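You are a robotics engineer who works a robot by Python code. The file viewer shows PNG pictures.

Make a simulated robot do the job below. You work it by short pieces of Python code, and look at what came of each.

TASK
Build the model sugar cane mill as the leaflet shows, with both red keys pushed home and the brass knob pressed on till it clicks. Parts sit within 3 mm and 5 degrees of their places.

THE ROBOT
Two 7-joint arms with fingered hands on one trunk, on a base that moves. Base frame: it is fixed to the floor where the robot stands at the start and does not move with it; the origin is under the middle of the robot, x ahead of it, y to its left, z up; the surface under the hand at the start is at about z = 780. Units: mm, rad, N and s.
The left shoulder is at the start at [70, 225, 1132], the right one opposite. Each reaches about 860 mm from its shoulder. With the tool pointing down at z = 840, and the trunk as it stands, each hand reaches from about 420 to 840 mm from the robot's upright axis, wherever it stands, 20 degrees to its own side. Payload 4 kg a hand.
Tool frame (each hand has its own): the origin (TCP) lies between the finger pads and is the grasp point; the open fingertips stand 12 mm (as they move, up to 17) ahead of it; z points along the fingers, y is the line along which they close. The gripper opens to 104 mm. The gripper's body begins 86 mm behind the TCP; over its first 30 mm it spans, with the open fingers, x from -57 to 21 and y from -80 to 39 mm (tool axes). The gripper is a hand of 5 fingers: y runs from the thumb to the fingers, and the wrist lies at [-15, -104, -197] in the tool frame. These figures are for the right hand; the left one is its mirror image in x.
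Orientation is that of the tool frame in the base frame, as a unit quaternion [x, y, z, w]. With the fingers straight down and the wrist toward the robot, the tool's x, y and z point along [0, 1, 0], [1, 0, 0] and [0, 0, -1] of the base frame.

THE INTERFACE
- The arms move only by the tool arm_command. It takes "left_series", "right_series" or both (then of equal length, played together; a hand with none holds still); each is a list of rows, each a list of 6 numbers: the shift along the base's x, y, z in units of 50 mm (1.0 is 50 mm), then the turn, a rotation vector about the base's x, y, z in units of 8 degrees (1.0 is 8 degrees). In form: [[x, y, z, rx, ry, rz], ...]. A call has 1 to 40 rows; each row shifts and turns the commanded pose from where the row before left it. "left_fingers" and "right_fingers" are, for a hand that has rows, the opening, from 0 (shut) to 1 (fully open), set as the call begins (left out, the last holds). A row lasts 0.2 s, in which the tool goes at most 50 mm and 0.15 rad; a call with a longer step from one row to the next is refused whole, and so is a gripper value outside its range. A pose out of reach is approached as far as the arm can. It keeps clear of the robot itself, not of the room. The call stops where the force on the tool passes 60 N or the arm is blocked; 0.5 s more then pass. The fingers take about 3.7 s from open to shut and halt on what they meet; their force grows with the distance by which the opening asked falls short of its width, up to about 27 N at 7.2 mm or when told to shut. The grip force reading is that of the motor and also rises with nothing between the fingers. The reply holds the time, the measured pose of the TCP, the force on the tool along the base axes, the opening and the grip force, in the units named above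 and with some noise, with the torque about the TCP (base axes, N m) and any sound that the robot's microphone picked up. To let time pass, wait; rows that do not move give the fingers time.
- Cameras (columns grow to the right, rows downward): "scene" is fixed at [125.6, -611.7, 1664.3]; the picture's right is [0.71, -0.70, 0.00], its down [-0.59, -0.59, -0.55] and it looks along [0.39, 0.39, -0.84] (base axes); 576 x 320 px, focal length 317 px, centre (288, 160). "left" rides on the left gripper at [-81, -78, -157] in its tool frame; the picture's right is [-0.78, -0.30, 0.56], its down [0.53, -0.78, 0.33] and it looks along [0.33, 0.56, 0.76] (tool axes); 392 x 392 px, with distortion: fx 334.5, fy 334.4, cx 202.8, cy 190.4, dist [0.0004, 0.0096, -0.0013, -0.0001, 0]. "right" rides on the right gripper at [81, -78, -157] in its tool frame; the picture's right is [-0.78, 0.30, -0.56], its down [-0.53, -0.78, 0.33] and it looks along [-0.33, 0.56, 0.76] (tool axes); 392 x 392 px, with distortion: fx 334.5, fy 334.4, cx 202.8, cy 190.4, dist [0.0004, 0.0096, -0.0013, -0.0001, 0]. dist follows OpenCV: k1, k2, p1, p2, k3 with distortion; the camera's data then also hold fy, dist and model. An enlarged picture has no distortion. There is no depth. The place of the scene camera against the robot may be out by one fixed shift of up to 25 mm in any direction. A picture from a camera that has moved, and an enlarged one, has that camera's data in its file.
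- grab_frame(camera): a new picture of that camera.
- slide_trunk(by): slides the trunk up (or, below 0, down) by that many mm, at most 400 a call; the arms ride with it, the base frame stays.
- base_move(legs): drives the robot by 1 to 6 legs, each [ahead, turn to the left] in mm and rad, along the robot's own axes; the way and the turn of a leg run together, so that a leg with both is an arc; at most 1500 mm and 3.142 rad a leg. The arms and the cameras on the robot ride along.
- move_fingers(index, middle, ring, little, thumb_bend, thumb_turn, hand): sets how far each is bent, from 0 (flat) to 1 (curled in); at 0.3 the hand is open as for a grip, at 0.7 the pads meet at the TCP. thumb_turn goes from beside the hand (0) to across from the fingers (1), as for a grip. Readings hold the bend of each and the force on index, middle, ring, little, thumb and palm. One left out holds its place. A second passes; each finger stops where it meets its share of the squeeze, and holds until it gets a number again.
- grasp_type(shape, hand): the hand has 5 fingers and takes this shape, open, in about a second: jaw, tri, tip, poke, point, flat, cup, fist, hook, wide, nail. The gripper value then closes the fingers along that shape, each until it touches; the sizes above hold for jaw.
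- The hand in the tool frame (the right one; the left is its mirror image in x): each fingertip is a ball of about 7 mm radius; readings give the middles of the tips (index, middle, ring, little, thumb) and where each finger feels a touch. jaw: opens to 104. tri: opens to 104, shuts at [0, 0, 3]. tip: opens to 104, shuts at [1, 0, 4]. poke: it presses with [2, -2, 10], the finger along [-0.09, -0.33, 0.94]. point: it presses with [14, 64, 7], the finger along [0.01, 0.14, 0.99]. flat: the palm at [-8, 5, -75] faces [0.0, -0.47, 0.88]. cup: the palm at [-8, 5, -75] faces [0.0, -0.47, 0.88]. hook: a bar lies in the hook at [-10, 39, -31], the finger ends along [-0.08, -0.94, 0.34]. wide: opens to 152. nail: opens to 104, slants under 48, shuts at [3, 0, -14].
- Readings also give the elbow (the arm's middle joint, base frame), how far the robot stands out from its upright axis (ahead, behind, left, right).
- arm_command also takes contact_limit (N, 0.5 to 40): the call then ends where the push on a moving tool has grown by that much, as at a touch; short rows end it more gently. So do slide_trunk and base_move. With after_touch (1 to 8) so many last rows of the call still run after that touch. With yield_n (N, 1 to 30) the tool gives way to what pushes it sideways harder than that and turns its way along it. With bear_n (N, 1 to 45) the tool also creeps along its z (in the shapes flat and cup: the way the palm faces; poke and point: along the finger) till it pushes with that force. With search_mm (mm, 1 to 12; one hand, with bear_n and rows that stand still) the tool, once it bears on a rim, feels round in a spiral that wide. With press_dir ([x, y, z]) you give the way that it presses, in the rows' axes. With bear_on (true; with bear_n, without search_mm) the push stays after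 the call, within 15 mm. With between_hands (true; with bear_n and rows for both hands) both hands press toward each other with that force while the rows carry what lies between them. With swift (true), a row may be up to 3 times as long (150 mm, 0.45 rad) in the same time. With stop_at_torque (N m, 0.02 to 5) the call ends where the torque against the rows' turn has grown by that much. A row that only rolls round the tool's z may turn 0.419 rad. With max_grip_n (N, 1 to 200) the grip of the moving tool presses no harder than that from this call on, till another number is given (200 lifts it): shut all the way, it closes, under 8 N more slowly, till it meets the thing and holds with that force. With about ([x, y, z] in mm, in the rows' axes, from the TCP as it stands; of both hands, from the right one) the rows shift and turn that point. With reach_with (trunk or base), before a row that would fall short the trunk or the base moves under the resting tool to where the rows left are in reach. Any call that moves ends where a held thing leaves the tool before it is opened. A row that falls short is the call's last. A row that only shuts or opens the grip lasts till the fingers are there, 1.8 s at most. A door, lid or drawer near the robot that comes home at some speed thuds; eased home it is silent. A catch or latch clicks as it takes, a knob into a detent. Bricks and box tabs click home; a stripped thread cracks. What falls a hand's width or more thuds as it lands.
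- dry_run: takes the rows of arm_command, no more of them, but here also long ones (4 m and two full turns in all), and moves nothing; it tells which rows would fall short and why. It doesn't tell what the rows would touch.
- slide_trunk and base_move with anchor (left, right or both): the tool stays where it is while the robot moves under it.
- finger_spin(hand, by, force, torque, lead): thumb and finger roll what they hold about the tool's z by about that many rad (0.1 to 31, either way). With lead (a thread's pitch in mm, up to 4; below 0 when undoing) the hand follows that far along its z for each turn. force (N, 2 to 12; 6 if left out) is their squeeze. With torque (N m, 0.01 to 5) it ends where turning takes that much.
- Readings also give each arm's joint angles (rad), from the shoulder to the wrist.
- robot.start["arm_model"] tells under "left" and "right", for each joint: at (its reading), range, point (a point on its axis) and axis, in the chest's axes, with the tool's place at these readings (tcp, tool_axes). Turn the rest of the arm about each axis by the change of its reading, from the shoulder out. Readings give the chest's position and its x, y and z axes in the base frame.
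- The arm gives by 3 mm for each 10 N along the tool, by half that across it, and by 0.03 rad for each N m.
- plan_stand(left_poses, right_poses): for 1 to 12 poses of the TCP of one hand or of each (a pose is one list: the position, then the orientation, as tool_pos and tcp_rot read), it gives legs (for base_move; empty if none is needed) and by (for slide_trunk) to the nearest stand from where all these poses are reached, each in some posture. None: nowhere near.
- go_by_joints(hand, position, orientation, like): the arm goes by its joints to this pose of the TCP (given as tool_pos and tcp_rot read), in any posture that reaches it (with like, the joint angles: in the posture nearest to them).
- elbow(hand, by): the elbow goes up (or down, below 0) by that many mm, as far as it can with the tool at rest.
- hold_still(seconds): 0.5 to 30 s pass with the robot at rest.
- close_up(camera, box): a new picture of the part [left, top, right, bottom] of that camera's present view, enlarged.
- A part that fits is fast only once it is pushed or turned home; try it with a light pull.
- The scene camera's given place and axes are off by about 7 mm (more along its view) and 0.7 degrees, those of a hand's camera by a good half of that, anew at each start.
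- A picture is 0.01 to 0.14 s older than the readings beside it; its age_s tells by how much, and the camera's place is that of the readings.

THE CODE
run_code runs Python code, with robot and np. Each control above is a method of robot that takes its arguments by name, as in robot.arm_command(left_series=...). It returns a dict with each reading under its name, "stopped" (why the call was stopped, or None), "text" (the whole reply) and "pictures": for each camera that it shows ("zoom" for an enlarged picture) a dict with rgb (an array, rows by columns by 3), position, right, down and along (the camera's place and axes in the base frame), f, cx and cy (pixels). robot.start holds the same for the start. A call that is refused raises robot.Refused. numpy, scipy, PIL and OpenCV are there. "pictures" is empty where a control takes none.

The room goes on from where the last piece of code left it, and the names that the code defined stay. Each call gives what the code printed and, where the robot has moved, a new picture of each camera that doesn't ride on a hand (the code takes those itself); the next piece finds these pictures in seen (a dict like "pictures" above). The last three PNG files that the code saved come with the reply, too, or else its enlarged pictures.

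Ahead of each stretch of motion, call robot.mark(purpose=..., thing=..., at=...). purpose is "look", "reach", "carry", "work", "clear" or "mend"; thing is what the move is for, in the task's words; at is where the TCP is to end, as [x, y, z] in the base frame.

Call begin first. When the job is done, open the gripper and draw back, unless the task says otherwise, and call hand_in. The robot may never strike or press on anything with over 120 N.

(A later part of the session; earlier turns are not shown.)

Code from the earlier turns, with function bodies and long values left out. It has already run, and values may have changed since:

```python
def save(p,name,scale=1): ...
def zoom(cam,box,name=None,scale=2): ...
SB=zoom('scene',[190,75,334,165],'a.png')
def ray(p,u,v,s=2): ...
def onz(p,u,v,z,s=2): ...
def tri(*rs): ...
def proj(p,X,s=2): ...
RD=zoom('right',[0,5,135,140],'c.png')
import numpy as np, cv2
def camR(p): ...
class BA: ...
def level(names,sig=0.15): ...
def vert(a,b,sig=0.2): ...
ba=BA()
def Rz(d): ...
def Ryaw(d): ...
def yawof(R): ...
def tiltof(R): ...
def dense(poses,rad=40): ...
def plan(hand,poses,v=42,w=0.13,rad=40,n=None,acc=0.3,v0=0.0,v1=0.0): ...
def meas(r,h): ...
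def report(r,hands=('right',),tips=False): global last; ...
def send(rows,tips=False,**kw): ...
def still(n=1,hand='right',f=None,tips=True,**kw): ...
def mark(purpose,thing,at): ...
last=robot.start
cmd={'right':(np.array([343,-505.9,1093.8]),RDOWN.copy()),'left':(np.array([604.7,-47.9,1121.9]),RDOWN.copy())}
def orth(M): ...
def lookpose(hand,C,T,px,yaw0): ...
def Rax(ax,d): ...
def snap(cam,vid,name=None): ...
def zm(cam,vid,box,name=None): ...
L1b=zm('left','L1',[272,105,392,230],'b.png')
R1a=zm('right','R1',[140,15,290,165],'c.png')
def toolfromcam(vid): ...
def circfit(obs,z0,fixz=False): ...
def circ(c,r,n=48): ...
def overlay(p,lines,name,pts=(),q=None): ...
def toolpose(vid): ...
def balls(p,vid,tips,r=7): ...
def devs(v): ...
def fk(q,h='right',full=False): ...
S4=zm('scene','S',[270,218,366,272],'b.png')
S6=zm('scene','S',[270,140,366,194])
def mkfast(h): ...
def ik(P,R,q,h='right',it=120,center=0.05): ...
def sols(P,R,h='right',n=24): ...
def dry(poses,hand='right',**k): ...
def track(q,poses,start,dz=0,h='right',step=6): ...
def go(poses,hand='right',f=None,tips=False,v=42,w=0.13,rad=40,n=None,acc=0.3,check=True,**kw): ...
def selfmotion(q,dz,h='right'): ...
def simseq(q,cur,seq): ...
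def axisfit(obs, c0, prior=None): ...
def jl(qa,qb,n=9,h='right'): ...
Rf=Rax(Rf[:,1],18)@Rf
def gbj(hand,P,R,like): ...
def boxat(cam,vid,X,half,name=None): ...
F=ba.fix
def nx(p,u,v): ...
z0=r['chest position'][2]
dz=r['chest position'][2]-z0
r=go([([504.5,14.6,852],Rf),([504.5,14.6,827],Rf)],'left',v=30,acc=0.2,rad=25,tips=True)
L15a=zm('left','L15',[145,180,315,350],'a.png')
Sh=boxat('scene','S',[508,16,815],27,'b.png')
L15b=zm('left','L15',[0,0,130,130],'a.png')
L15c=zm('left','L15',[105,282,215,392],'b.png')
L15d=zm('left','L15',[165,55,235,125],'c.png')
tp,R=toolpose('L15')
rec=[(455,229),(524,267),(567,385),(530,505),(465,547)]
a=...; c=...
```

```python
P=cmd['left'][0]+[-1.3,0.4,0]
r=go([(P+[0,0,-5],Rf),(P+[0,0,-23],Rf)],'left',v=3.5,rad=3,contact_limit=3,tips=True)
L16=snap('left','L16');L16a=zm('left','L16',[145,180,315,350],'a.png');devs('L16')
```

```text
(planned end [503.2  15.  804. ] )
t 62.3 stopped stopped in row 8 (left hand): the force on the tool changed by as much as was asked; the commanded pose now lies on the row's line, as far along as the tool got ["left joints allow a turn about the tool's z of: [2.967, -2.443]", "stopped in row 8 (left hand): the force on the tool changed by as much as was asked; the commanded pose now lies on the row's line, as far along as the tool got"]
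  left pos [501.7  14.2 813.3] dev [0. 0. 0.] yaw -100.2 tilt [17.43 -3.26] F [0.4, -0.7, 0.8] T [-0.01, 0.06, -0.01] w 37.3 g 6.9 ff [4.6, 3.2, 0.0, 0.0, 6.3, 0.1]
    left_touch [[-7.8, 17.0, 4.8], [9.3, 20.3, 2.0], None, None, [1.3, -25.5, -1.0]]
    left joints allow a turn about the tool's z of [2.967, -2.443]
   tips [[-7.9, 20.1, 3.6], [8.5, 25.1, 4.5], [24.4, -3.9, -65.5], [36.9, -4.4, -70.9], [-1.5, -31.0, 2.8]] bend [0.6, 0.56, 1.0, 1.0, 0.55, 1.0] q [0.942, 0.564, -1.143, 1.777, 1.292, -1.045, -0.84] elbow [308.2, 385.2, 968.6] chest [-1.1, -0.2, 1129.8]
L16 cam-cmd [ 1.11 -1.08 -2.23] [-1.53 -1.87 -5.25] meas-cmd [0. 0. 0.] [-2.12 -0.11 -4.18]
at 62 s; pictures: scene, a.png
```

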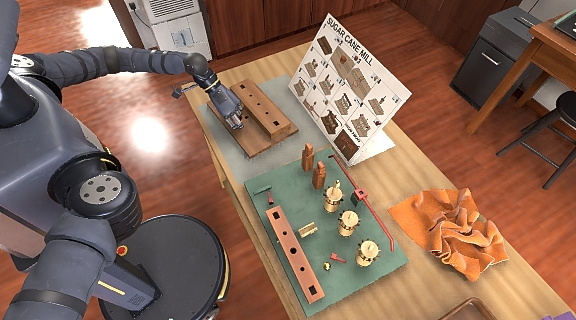

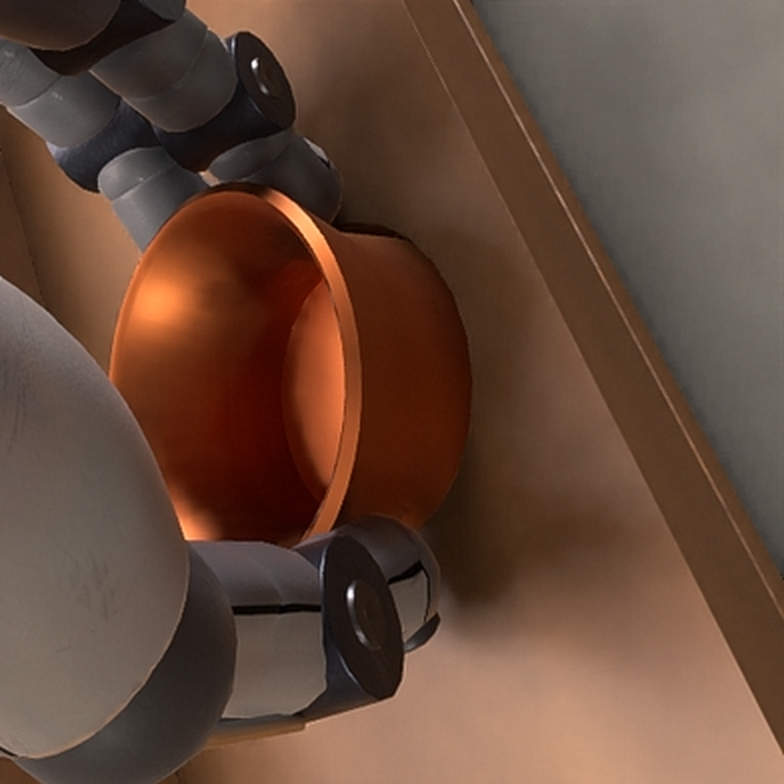

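```python
LP=lookpose('left',[310,240,1060],[595,5,875],(294,132),-25)
mark('clear','bowl',LP[0])
cmd['left']=(np.array([503,14.6,812.]),Rf)
r=still(1,'left',f=62,tips=False)
Rc=Ryaw(71.3);Rc=Rax(Rc[:,1],-9.6)@Rc
lp=[([500,20,870],Rf),LP];rp=[([290,-560,895],Ryaw(32)),([396,-436,872],Rc)]
n=max(len(plan('left',lp)),len(plan('right',rp)))
rows={'left':plan('left',lp,n=n),'right':plan('right',rp,n=n)}
t=robot.dry_run(left_series=rows['left'],right_series=rows['right'])['text'];assert 'every row is in reach' in t,t
print(track(last['right_joint angles'],rp,cmd['right'],step=3))
mark('reach','chute',[404,-438,822.5])
r=send(rows,tips=True,left_fingers=1.0)
R17=snap('right','R17','a.png');devs('R17');R17a=boxat('right','R17',[398,-436,815],60,'b.png');L17=snap('left','L17','c.png');devs('L17')
```

```text
t 63.8 stopped None ["left joints allow a turn about the tool's z of: [2.967, -2.443]"]
  left pos [501.9  14.  813. ] dev [-1.1 -0.6  1. ] yaw -100.2 tilt [17.44 -3.15] F [-0.5, -0.2, 0.3] T [0.02, 0.02, 0.03] w 62.3 g 0.2 ff [0.0, 0.0, 0.0, 0.1, 0.1, 0.1]
    left_mean force [-0.07, 0.26, 0.41]
    left joints allow a turn about the tool's z of [2.967, -2.443]
(array([ 1.27,  1.71, -1.51,  1.86,  2.16, -0.97, -1.41]), np.float64(0.1), np.float64(0.0), array([  44., -554., 1141.]))
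t 67.1 stopped None ["left joints allow a turn about the tool's z of: [0.0, 0.0]", "right joints allow a turn about the tool's z of: [0.698, -2.443]"]
  left pos [462.6 205.1 946.7] dev [ 0.53 -0.69  0.72] yaw -31.8 tilt [ 16.38 -22.47] F [-0.1, 0.0, 0.3] T [0.04, 0.01, 0.0] w 103.9 g 0.0 ff [0.1, 0.0, 0.1, 0.0, 0.1, 0.1]
    left joints allow a turn about the tool's z of [0.0, 0.0]
   tips [[-7.5, 57.7, 2.7], [9.5, 58.6, 4.3], [24.9, -6.4, -53.9], [36.2, -9.0, -61.5], [0.2, -59.7, 2.1]] bend [0.3, 0.3, 0.95, 0.96, 0.33, 0.97] q [0.433, 1.452, -0.618, 2.304, 1.166, -0.38, 0.403] elbow [103.8, 551.7, 1091.3] chest [-1.0, -0.1, 1129.9]
  right pos [ 395.4 -435.9  873.5] dev [-0.6  0.1  1.5] yaw 71.3 tilt [ 9.33 -3.04] F [0.3, 0.7, 0.3] T [-0.01, 0.0, -0.01] w 39.3 g 0.1 ff [0.1, 0.1, 0.0, 0.0, 0.0, 0.0]
    right joints allow a turn about the tool's z of [0.698, -2.443]
   tips [[9.2, 26.5, 4.8], [-7.4, 27.0, 4.2], [-24.9, -6.9, -56.0], [-35.9, -7.6, -60.8], [0.0, -27.7, 3.3]] bend [0.54, 0.55, 0.95, 0.96, 0.54, 1.0] q [1.258, 1.721, -1.487, 1.866, 2.161, -0.969, -1.41] elbow [39.3, -554.3, 1141.9] chest [-1.0, -0.1, 1129.9]
R17 cam-cmd [ 1.07 -0.28  0.05] [-0.39 -3.63 -2.43] meas-cmd [-0.6  0.1  1.5] [ 0.39 -5.02 -0.12]
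L17 cam-cmd [ 1.54 -1.02 -1.76] [-4.6   2.11 -0.62] meas-cmd [ 0.53 -0.69  0.72] [-1.4   5.39  2.74]
at 67 s; pictures: scene, a.png, b.png, c.png
```

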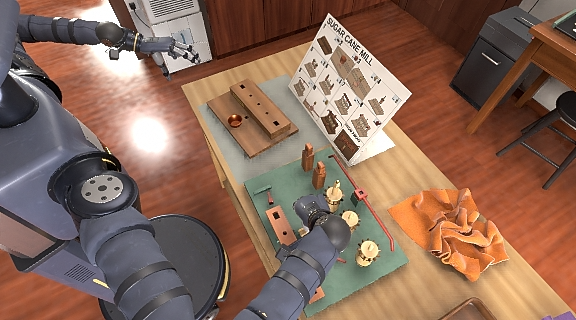

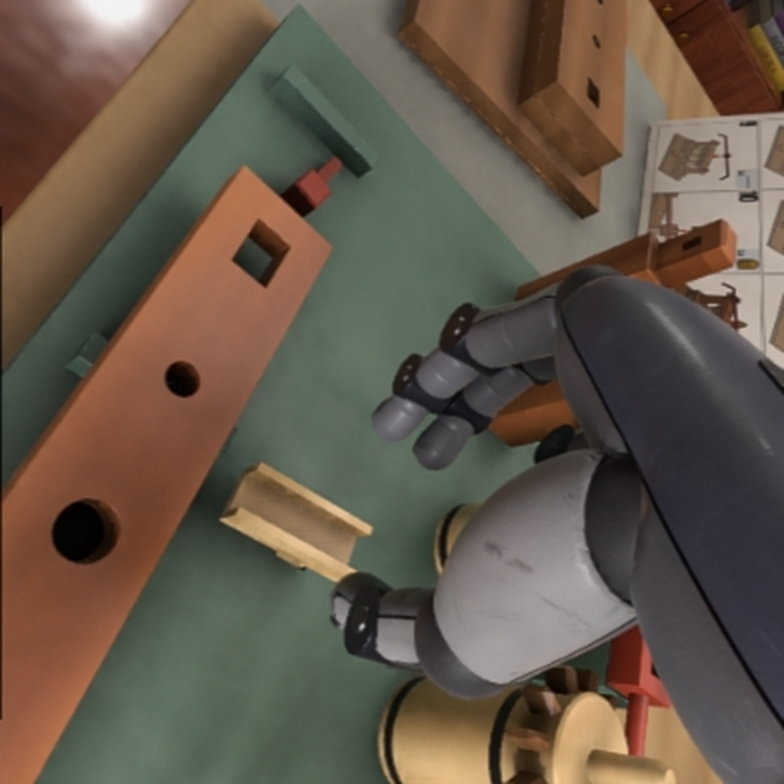

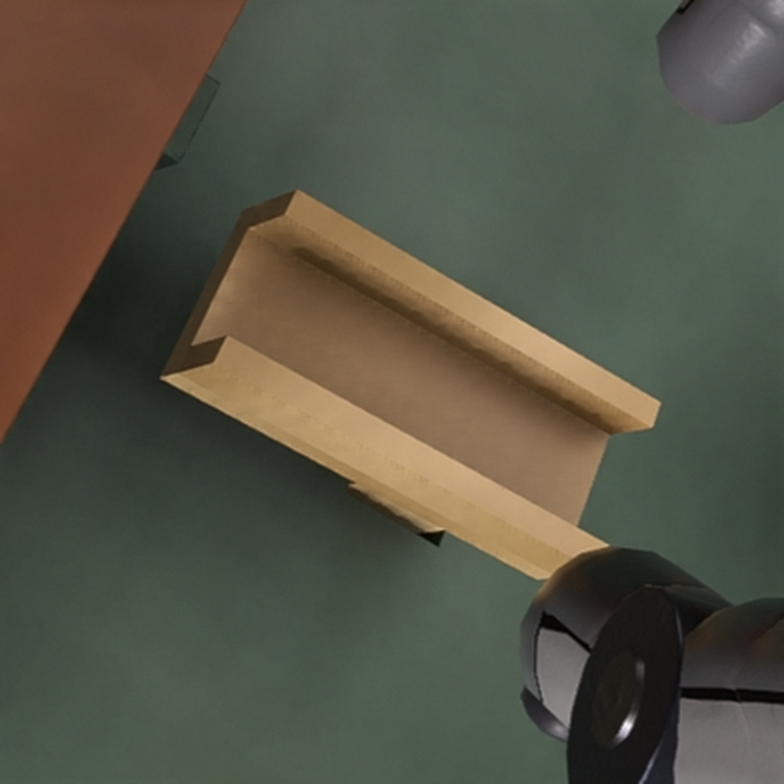

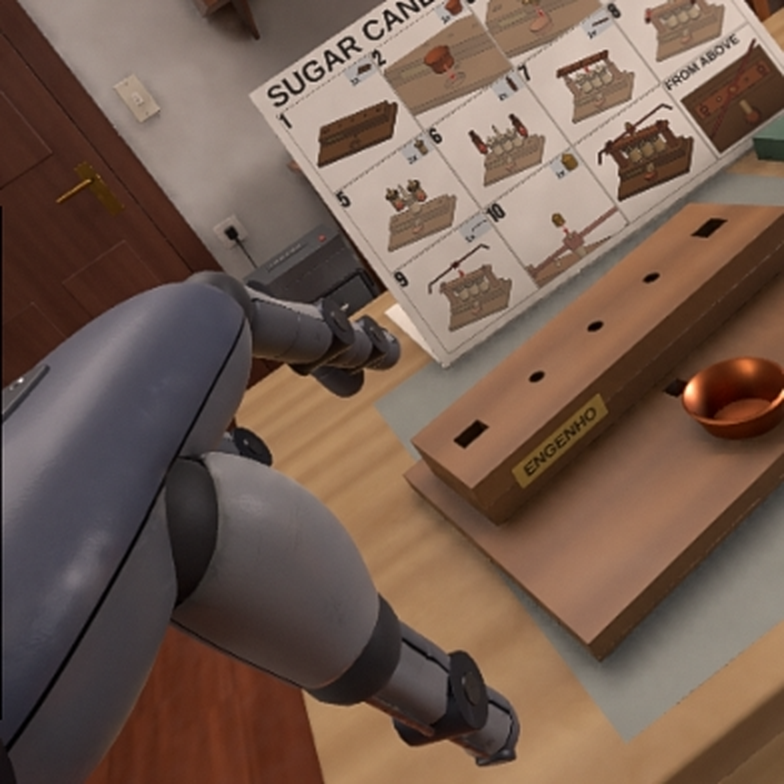

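```python
R17b=zm('right','R17',[70,65,210,205],'a.png')
L17a=zm('left','L17',[197,160,317,280],'b.png')
L17b=zm('left','L17',[267,98,392,223],'c.png')
R17c=zm('right','R17',[10,230,80,300]);R17d=zm('right','R17',[185,222,355,392]);R17e=zm('right','R17',[195,0,375,180])
```

```text
at 67 s; pictures: a.png, b.png, c.png
```

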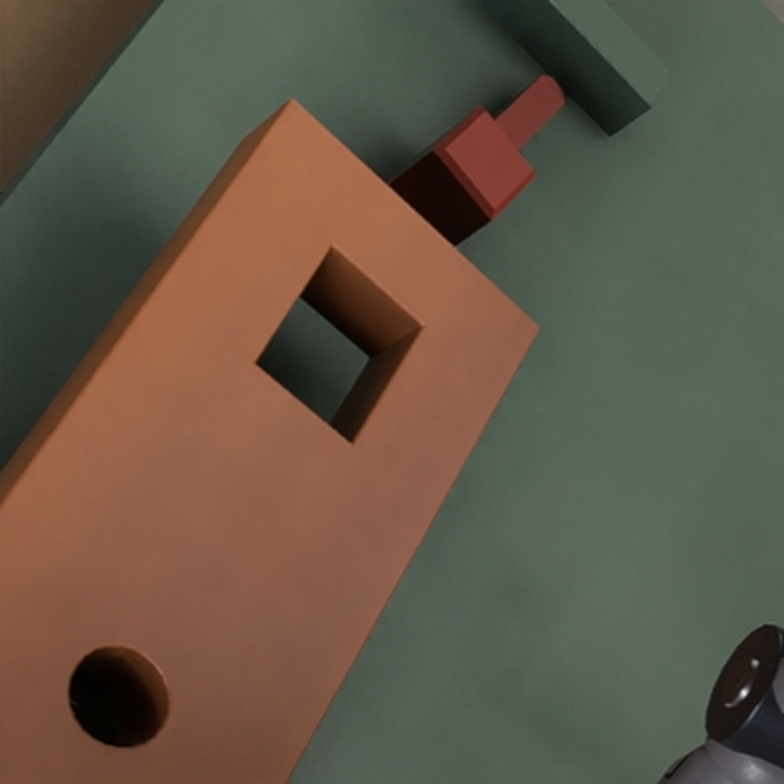

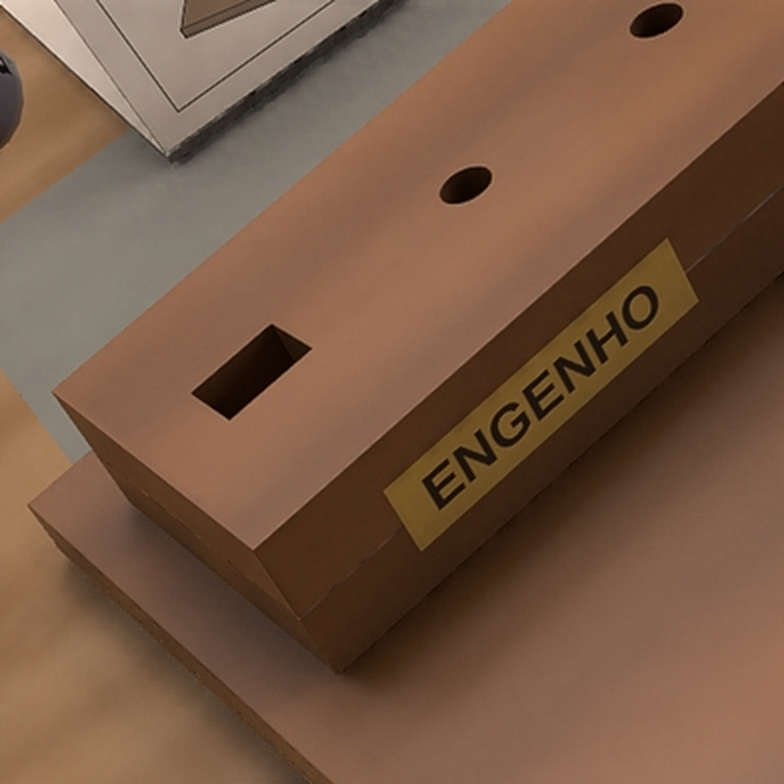

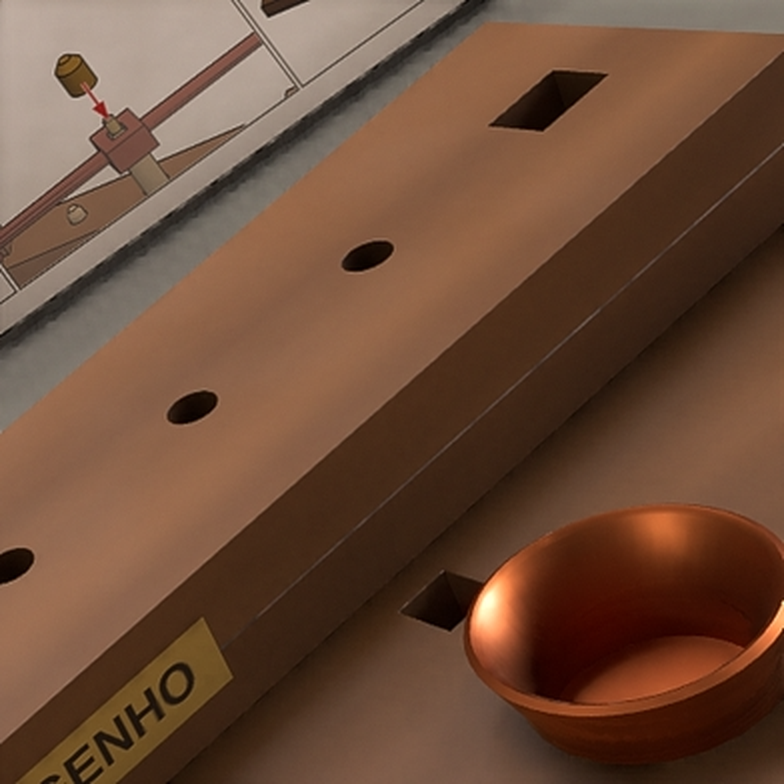

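```python
ba.add(R17b,bm_lf=(291,98),bm_lb=(540,328),bmL_a=(332,244),bmL_b=(424,326),bmL_c=(354,444),bmL_d=(255,362),bm_h1=(119.5,696),k2_a=(481,111),k2_b=(531,172),k2_c=(495,209),k2_d=(444,149))
ba.add(R17a,ch_fl=(298,189),ch_bl=(661,403),ch_fr=(215,361))
ba.add(R17,bm_h2=(85.5,531),mat_fl=(299,5),pl_br=(600,201))
ba.add(L17a,h1=(466,185.5),h2=(656.5,20.5),rL_bl=(191,392),rL_fl=(229,420),rL_br=(273,323),rL_fr=(313,348),blk_bl=(53,391),blk_fl=(255,549),pl_bl=(28,505),leaf_bl=(168,154),lab_tr=(667,238),lab_br=(698,299),lab_tl=(384,491),lab_bl=(420,551))
ba.add(L17b,h3=(367.5,256),rR_bl=(488,126),rR_fl=(545,131),rR_br=(553,70),rR_fr=(609,74),blk_br=(485,22),sq_bl=(400,611),sq_fl=(451,631),sq_br=(446,570))
ba.solve(verbose=['h2','ch','bm','k','mat','sq','r1','r2','r3'])
for z in (799,797):print('pocket corner',onz(F(R17a),441,547,z),'peg',onz(F(R17a),347,488,z),onz(F(R17a),417,534,z))
print(tri(ray(F(R17a),441,547),ray(F(S4),541,160)))
print('bowl rim',circfit([(L17b,[(670,503),(465,630),(600,716),(520,548),(500,690),(770,657),(770,528)])],809.5,True))
save(R17d,'a.png',2);save(R17e,'b.png',2)
L17c=zm('left','L17',[240,0,305,65],'c.png')
```

```text
rms 0.97
  outlier S bm_lf [-1.61 -2.5 ]
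  outlier R2 bm_lb [ 1.66 -3.05]
  outlier S k1_b [0.55 3.36]
  outlier S k1_c [-0.12  2.62]
  outlier R0 bm_rb [2.6  2.28]
  outlier R0 bm_rf [1.61 3.7 ]
  outlier R0 bmR_c [3.66 3.5 ]
  outlier R0 bmR_d [3.72 3.74]
  outlier S mat_fr [ 6.08 -9.19]
  outlier R17 bm_lb [-5.79  2.44]
  outlier R17 mat_fl [ 2.5 -2.4]
  outlier R17 pl_br [0.93 4.59]
scene [ 9.76  9.28  6.27  1.38  4.18 -7.01] +- [2.13 1.8  1.89 1.72 2.15 1.85]
left [-0.47 -2.3  -6.07  4.68  6.97  3.1 ] +- [0.74 0.8  1.2  1.92 1.91 1.36]
right [ 0.61 -3.1  -4.56 -6.17  0.38  2.36] +- [0.68 0.69 1.13 1.78 1.59 1.59]
L0 [-0.31 -0.02  0.3   0.32 -0.02 -0.54]
L1 [ 0.61  0.13 -0.19 -0.51 -0.24  0.67]
L15 [0.32 0.33 0.4  0.53 0.22 0.34]
L17 [-0.22 -0.25 -0.75  0.81  0.91 -0.18]
L8 [-0.65 -0.01  0.11 -0.35  0.58 -0.74]
R0 [-0.08 -0.37  0.53  0.29  1.95 -0.85]
R1 [-0.25  0.47 -0.38 -0.45  0.7   0.83]
R17 [-1.36 -0.3  -2.48 -0.08  0.2   0.33]
R2 [ 0.73 -0.19 -0.17  0.58 -0.9  -1.  ]
R7 [ 1.16  0.27  3.31 -0.19 -1.63  0.39]
S [ 0. -0. -0. -0. -0.  0.]
h2 [606.26   2.16 828.65] +- [0.83 0.64 0.96] 6
sq [552.76   9.85 794.61] +- [0.82 0.63 0.96] 5
r3tip [ 450.1  -590.36  906.71] +- [1.18 0.94 1.55] 2
mat_br [ 536.15 -681.41  799.33] +- [1.34 1.2  1.12] 2
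knob [ 364.33 -538.21  819.9 ] +- [1.09 0.78 1.91] 2
bm_h3 [ 309.98 -499.14  822.38] +- [1.   0.74 1.45] 2
k1tip [ 410.32 -566.6   803.65] +- [1.19 0.86 1.96] 2
mat_bl [ 668.06 -284.16  799.33] +- [1.14 0.84 1.12] 2
r1tip [ 504.12 -429.21  951.52] +- [1.42 0.68 1.88] 2
sq_bl [560.06  15.14 794.63] +- [0.83 0.65 0.96] 3
sq_fl [547.57  17.12 794.63] +- [0.82 0.65 0.96] 3
sq_br [558.01   2.56 794.63] +- [0.82 0.65 0.96] 3
sq_fr [545.51   4.42 794.64] +- [0.83 0.67 0.96] 2
mat_fl [ 374.91 -187.09  799.26] +- [0.78 0.83 1.11] 4
r2tip [ 478.39 -505.19  906.77] +- [1.14 0.75 1.54] 2
ch_bl [ 423.45 -433.91  825.08] +- [1.03 0.67 1.55] 3
ch_br [ 417.25 -452.97  825.16] +- [1.02 0.72 1.57] 2
k2_a [ 386.06 -287.32  811.34] +- [0.82 0.73 1.45] 3
k2_b [ 395.91 -292.8   811.4 ] +- [0.84 0.71 1.44] 3
k2_c [ 389.95 -303.69  811.85] +- [0.83 0.67 1.41] 3
k2_d [ 380.1  -298.11  811.66] +- [0.81 0.68 1.4 ] 3
k2_e [ 378.37 -299.28  796.88] +- [1.06 1.37 3.96] 2
k2_f [ 389.99 -305.48  796.45] +- [1.39 1.45 4.72] 2
k2tip [ 403.81 -266.47  806.69] +- [1.68 2.41 4.6 ] 2
bm_lb [ 391.91 -329.1   822.7 ] +- [0.88 0.71 1.45] 3
bm_lf [ 350.52 -313.7   822.53] +- [0.86 0.82 1.45] 2
bmL_a [ 359.71 -331.57  822.5 ] +- [0.88 0.77 1.45] 2
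bmL_b [ 374.83 -336.64  822.5 ] +- [0.9  0.76 1.45] 2
bmL_c [ 367.37 -357.9   822.47] +- [0.9  0.71 1.45] 2
bmL_d [ 352.35 -352.91  822.46] +- [0.87 0.72 1.45] 2
ch_fl [ 377.31 -418.84  819.41] +- [0.96 0.66 1.63] 3
ch_fr [ 370.97 -437.8   819.46] +- [0.97 0.66 1.63] 3
bm_h1 [ 343.99 -400.26  822.42] +- [0.9  0.66 1.45] 2
bm_h2 [ 326.61 -450.08  822.41] +- [0.94 0.67 1.45] 3
k1_a [ 404.62 -536.74  812.07] +- [1.07 0.82 1.44] 2
k1_b [ 393.28 -541.4   812.09] +- [1.1  0.84 1.45] 2
k1_c [ 388.4  -529.98  811.99] +- [1.08 0.81 1.44] 2
k1_d [ 399.88 -525.64  812.03] +- [1.05 0.8  1.44] 2
bm_rb [ 303.04 -582.11  822.2 ] +- [1.15 0.83 1.45] 3
bm_rf [ 262.56 -568.29  822.22] +- [1.09 0.81 1.45] 3
bmR_a [ 287.91 -540.27  822.53] +- [1.07 0.78 1.45] 3
bmR_b [ 302.43 -545.24  822.52] +- [1.08 0.78 1.45] 3
bmR_c [ 295.02 -565.33  822.33] +- [1.1  0.8  1.45] 3
bmR_d [ 280.56 -560.54  822.38] +- [1.08 0.79 1.45] 3
mat_fr [ 246.93 -584.28  799.4 ] +- [1.35 0.87 1.12] 2
pocket corner [ 413.91 -449.63  799.  ] peg [ 400.47 -444.84  799.  ] [ 410.45 -448.6   799.  ]
pocket corner [ 415.28 -449.39  797.  ] peg [ 401.72 -444.56  797.  ] [ 411.78 -448.36  797.  ]
(array([ 414.89, -449.29,  797.68]), [0.19, 0.19])
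bowl rim (array([508.66,  15.68, 809.5 ,  26.39]), np.float64(0.8))
at 67 s; pictures: a.png, b.png, c.png
```

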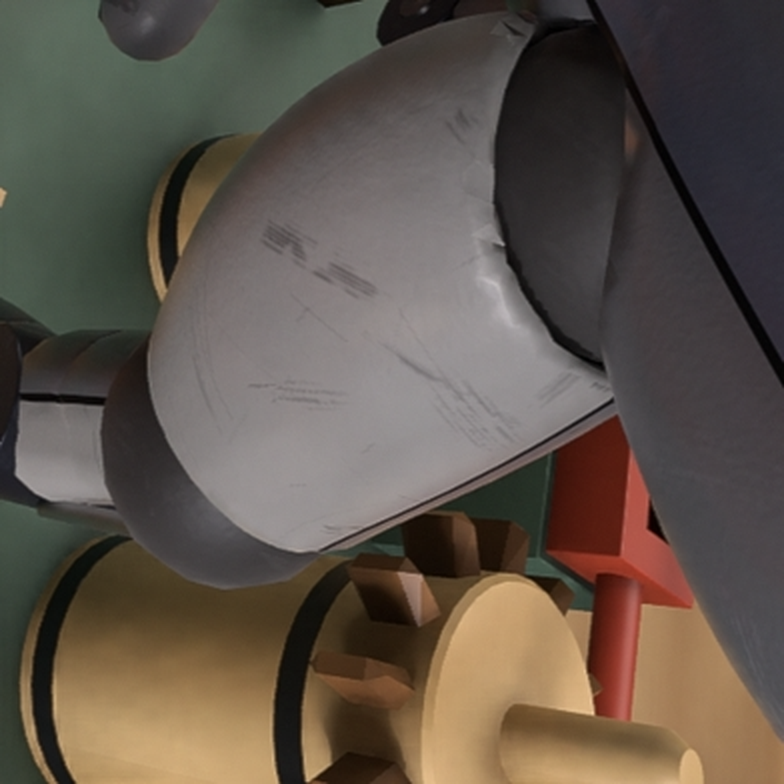

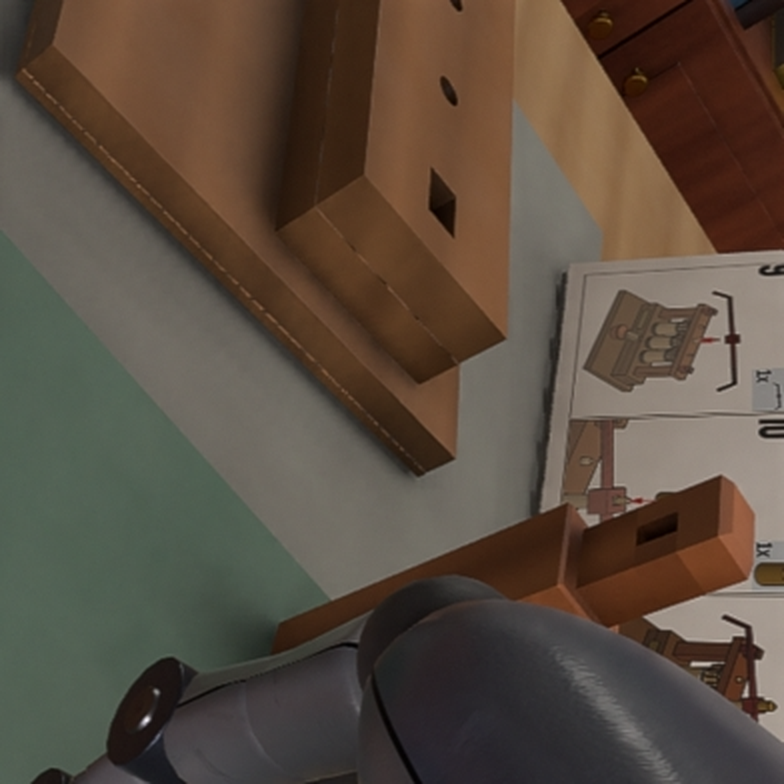

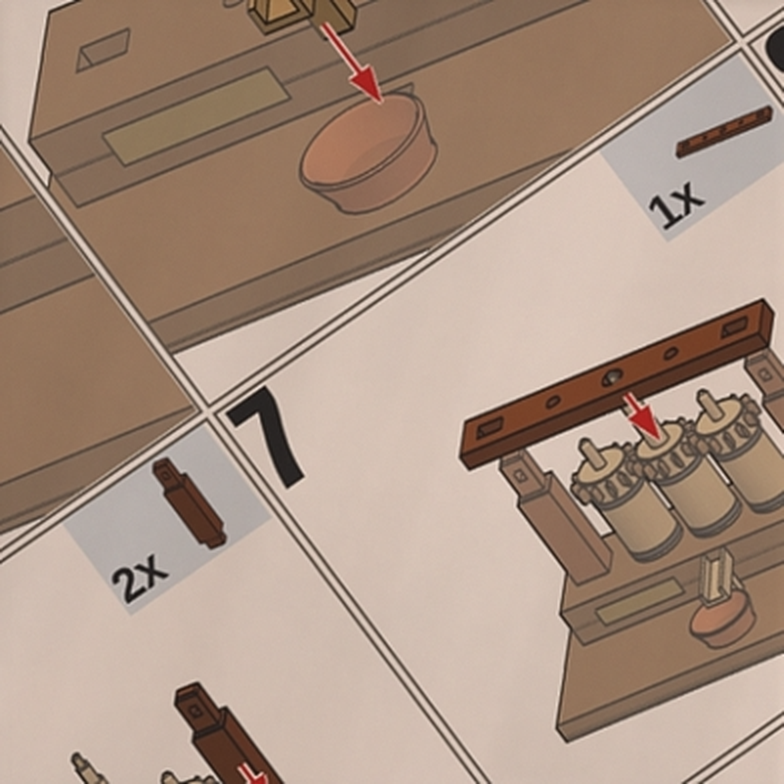

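```python
idx=[i for i,f in enumerate(ba.cons) if f.__closure__ and any(isinstance(c.cell_contents,list) and 'bm_h2' in c.cell_contents for c in f.__closure__)];print(idx)
def plane(names,sig=0.2):
    def f(D):
        P=np.array([D[n] for n in names if n in D]);A=np.c_[P[:,:2]-P[:,:2].mean(0),np.ones(len(P))];return (P[:,2]-A@np.linalg.lstsq(A,P[:,2],rcond=None)[0])/sig
    return f
BM=['bm_lb','bm_h2','bm_h3','bm_rb','bm_rf','bmR_a','bmR_b','bmR_c','bmR_d','bm_h1','bm_lf','bmL_a','bmL_b','bmL_c','bmL_d']
ba.cons[idx[0]]=plane(BM);ba.cons+= [level(['bm_lb','bm_lf'],.3),level(['bm_rb','bm_rf'],.3)]
ba.add(R17e,pl_fr=(53,39),pl_br=(457,458),blk_fr=(364,176),blk_br=(507,338),h3=(449,91),rR_fl=(432,166),rR_bl=(456,200),rR_br=(454,240),rR_fr=(429,207),p1key=(657.5,527))
ba.solve(verbose=['h2','ch','bm','k','mat','sq','r1','r2','r3'])
print(tri(ray(F(R17a),441,547),ray(F(S4),541,160)))
for z in (ba.pts['mat_bl'][2],):print('pocket corner',onz(F(R17a),441,547,z),'peg',onz(F(R17a),347,488,z),onz(F(R17a),417,534,z))
```

```text
[12]
rms 0.51
  outlier R17 pl_fr [-0.29  3.29]
scene [10.36 10.48  7.58  3.03  4.   -9.78] +- [2.05 1.74 1.77 1.65 2.07 1.73]
left [-0.27 -2.77 -6.03  3.07  6.01  2.31] +- [0.72 0.79 1.18 1.89 1.81 1.32]
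right [ 0.71 -2.34 -3.79 -4.52  0.1   1.22] +- [0.67 0.65 1.08 1.65 1.5  1.47]
L0 [-0.07 -0.04  0.33  0.24 -0.18 -0.26]
L1 [ 0.45  0.07 -0.08 -0.72 -0.34  0.68]
L15 [ 0.59  0.24  0.36  0.81 -0.16  0.42]
L17 [-0.37 -0.3  -0.65  0.6   0.83 -0.18]
L8 [-0.79 -0.02 -0.02 -0.11  0.61 -0.94]
R0 [ 0.79  0.17 -0.25  0.25  0.37 -0.88]
R1 [-0.12  0.44  0.   -0.48  0.44  0.92]
R17 [-1.17 -0.35  0.03  0.41 -0.58  0.55]
R2 [ 0.77 -0.3   0.78  0.37 -0.12 -1.15]
R7 [-0.18  0.14 -0.45  0.    0.37  0.29]
S [ 0. -0. -0. -0. -0.  0.]
h2 [606.4    2.26 828.77] +- [0.82 0.64 0.95] 6
sq [552.87   9.84 794.78] +- [0.81 0.63 0.95] 5
r3tip [ 451.73 -590.01  905.99] +- [1.12 0.92 1.46] 2
mat_br [ 538.07 -680.76  799.01] +- [1.27 1.15 1.07] 2
knob [ 366.17 -538.12  818.81] +- [1.   0.77 1.78] 2
bm_h3 [ 312.37 -499.34  817.18] +- [0.91 0.72 1.17] 2
k1tip [ 412.2  -566.39  802.77] +- [1.12 0.84 1.87] 2
mat_bl [ 669.25 -283.64  799.03] +- [1.11 0.82 1.07] 2
r1tip [ 505.08 -428.93  951.14] +- [1.38 0.67 1.82] 2
sq_bl [560.16  15.15 794.79] +- [0.83 0.65 0.95] 3
sq_fl [547.68  17.1  794.79] +- [0.82 0.64 0.95] 3
sq_br [558.14   2.56 794.79] +- [0.82 0.64 0.95] 3
sq_fr [545.65   4.39 794.8 ] +- [0.82 0.66 0.95] 2
mat_fl [ 375.48 -186.77  798.98] +- [0.75 0.79 1.06] 4
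r2tip [ 479.84 -504.88  906.06] +- [1.08 0.74 1.46] 2
ch_bl [ 424.1  -433.96  827.42] +- [0.93 0.65 1.29] 3
ch_br [ 417.76 -452.94  827.44] +- [0.91 0.68 1.31] 2
k2_a [ 385.91 -288.96  814.8 ] +- [0.75 0.65 1.17] 3
k2_b [ 395.59 -294.33  814.88] +- [0.76 0.64 1.16] 3
k2_c [ 389.78 -305.    815.26] +- [0.76 0.62 1.16] 3
k2_d [ 380.11 -299.53  815.05] +- [0.74 0.63 1.15] 3
k2_e [ 378.78 -300.04  798.44] +- [1.   1.31 3.77] 2
k2_f [ 390.4  -306.09  797.71] +- [1.33 1.41 4.55] 2
k2tip [ 404.24 -267.01  807.39] +- [1.62 2.35 4.49] 2
bm_lb [ 390.42 -331.86  830.27] +- [0.78 0.64 1.18] 3
bm_lf [ 348.95 -318.19  830.27] +- [0.77 0.71 1.2 ] 2
bmL_a [ 358.31 -335.02  829.36] +- [0.78 0.68 1.18] 2
bmL_b [ 373.14 -339.92  829.36] +- [0.79 0.67 1.18] 2
bmL_c [ 366.56 -359.97  827.86] +- [0.8  0.65 1.16] 2
bmL_d [ 351.76 -355.1   827.85] +- [0.79 0.65 1.16] 2
ch_fl [ 378.15 -418.99  821.63] +- [0.88 0.65 1.37] 3
ch_fr [ 371.85 -437.89  821.66] +- [0.89 0.64 1.38] 3
bm_h1 [ 344.82 -400.56  824.61] +- [0.81 0.63 1.13] 2
bm_h2 [ 328.45 -450.02  820.87] +- [0.85 0.66 1.13] 3
k1_a [ 405.24 -536.28  814.98] +- [0.96 0.77 1.18] 2
k1_b [ 394.06 -540.78  815.04] +- [0.97 0.79 1.19] 2
k1_c [ 389.08 -529.45  814.94] +- [0.96 0.78 1.19] 2
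k1_d [ 400.49 -525.24  814.94] +- [0.94 0.76 1.19] 2
bm_rb [ 307.35 -582.19  811.45] +- [1.03 0.81 1.28] 3
bm_rf [ 266.28 -568.18  811.42] +- [0.99 0.79 1.28] 3
bmR_a [ 290.56 -539.87  813.95] +- [0.96 0.76 1.23] 3
bmR_b [ 305.3  -544.85  813.94] +- [0.98 0.76 1.23] 3
bmR_c [ 298.74 -565.08  812.38] +- [1.   0.79 1.26] 3
bmR_d [ 284.08 -560.22  812.41] +- [0.99 0.78 1.26] 3
mat_fr [ 241.72 -584.85  799.02] +- [1.06 0.83 1.07] 2
(array([ 415.24, -449.6 ,  800.61]), [0.09, 0.09])
pocket corner [ 416.37 -449.32  799.03] peg [ 402.79 -444.52  799.03] [ 412.86 -448.3   799.03]
at 67 s; pictures: none, as the robot has not moved
```

```python
bias=np.array([-0.3,-0.3,0.5])
Rc=Ryaw(71.8);Rc=Rax(Rc[:,1],-7)@Rc
G=np.array([403.4,-437.7,823.8])
r=go([(G-bias,Rc)],v=20)
R18=snap('right','R18');devs('R18');R18a=zm('right','R18',[120,190,260,330])
overlay(R18a,[np.array([ba.pts[k] for k in('ch_bl','ch_br','ch_fr','ch_fl','ch_bl')])]+balls(R18a,'R18',[last['right_fingertips'][i] for i in (0,1,4)]),'a.png')
```

```text
t 68.6 stopped None ["right joints allow a turn about the tool's z of: [0.698, -2.269]"]
  right pos [ 404.4 -438.2  825.5] dev [ 0.7 -0.8  2.2] yaw 71.9 tilt [ 7.05 -2.28] F [-0.6, 0.1, -0.7] T [0.0, -0.02, 0.01] w 39.3 g 0.1 ff [0.0, 0.1, 0.1, 0.0, 0.1, 0.1]
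    right joints allow a turn about the tool's z of [0.698, -2.269]
R18 cam-cmd [ 1.5  -1.02  0.98] [-1.69 -6.8  -2.39] meas-cmd [ 0.7 -0.8  2.2] [-1.97 -7.28  1.55]
at 69 s; pictures: scene, a.png
```

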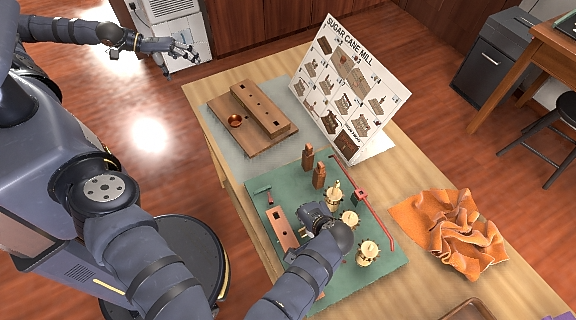

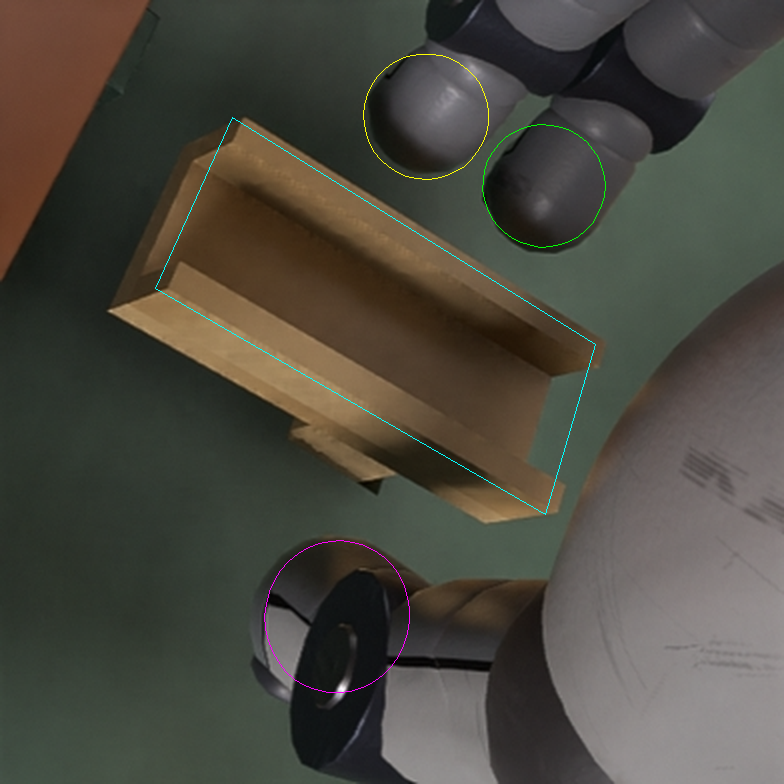

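```python
ba.add(R18a,ch_fl=(244,118),ch_bl=(607,342),ch_fr=(167,290),ch_br=(558,512))
r=send({'right':[[0,0,-1/50,0,0,0]]+[[0.]*6]*4},tips=True,right_fingers=0.0,max_grip_n=8)
R19=snap('right','R19');R19a=zm('right','R19',[120,190,260,330],'a.png')
```

```text
t 70.1 stopped None ["right joints allow a turn about the tool's z of: [0.698, -2.443]"]
  right pos [ 404.1 -436.8  824.3] dev [0.4 0.6 2. ] yaw 71.9 tilt [ 7.07 -2.17] F [-0.2, 0.1, -0.4] T [0.01, 0.02, 0.01] w 15.4 g 8.3 ff [4.6, 2.8, 0.0, 0.0, 7.1, 0.0]
    right_mean force [0.44, 0.51, 0.22]
    right_touch [[9.3, 6.7, 5.5], [-8.6, 7.7, 4.2], None, None, [1.5, -13.5, 2.4]]
    right joints allow a turn about the tool's z of [0.698, -2.443]
   tips [[8.6, 11.9, 4.1], [-9.4, 13.6, 3.3], [-24.0, -7.1, -58.2], [-36.5, -8.2, -63.9], [-0.3, -18.2, 3.4]] bend [0.66, 0.65, 0.97, 0.98, 0.61, 1.0] q [1.192, 1.63, -1.552, 1.766, 2.199, -0.909, -1.496] elbow [69.2, -557.2, 1133.5] chest [-1.0, -0.3, 1129.9]
at 70 s; pictures: scene, a.png
```

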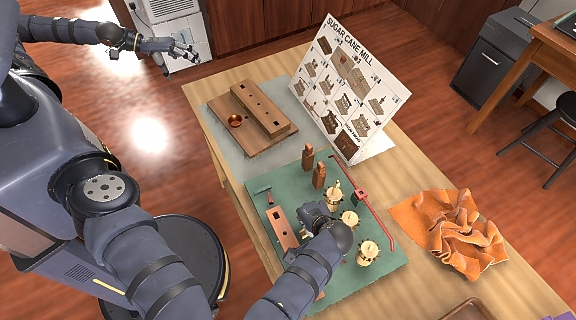

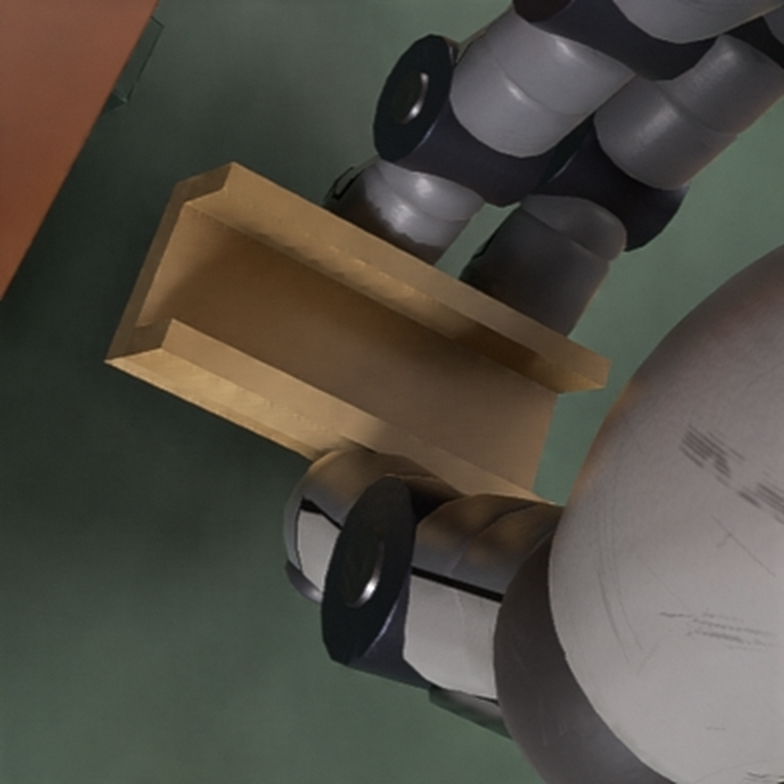

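```python
Rc2=Rz(8)@Rc
mark('carry','chute',[545,13,828])
P=cmd['right'][0]
r=go([(P+[0,0,62],Rc),([450,-250,885],Rz(3)@Rc),([545,13,880],Rc2),([545,13,850],Rc2)],v=32,acc=0.2,rad=25,tips=True)
R20=snap('right','R20');devs('R20');R20a=zm('right','R20',[100,190,260,350],'a.png')
L20a=boxat('left','L20',[548,10,820],45,'b.png');devs('L20')
S20=boxat('scene','S',[548,10,820],27,'c.png')
```

```text
t 74.9 stopped None ["right joints allow a turn about the tool's z of: [3.142, -2.618]"]
  right pos [544.1  12.6 853. ] dev [-0.9 -0.4  3. ] yaw 79.7 tilt [ 7.12 -1.22] F [0.0, 0.2, 1.2] T [0.0, 0.0, -0.01] w 12.9 g 8.0 ff [4.6, 3.5, 0.1, 0.1, 8.2, 0.1]
    right_touch [[7.4, 6.2, 5.4], [-8.3, 6.4, 4.1], None, None, [0.3, -12.6, 3.2]]
    right joints allow a turn about the tool's z of [3.142, -2.618]
   tips [[8.4, 11.2, 5.2], [-9.4, 13.6, 3.3], [-25.0, -4.5, -66.4], [-36.6, -5.5, -71.7], [-0.1, -19.2, 2.7]] bend [0.65, 0.66, 1.0, 1.0, 0.62, 1.0] q [1.354, 0.478, -1.518, 1.606, 1.459, -0.876, -0.339] elbow [365.1, -356.9, 1066.1] chest [-0.9, 0.1, 1129.8]
R20 cam-cmd [-1.58  1.1   1.26] [ 0.07 -2.79 -4.06] meas-cmd [-0.9 -0.4  3. ] [ 0.61 -4.47 -2.48]
L20 cam-cmd [ 1.81 -0.9  -1.77] [-4.44  2.12 -1.29] meas-cmd [ 0.63 -0.59  0.72] [-0.83  4.97  0.13]
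at 75 s; pictures: scene, a.png, b.png, c.png
```

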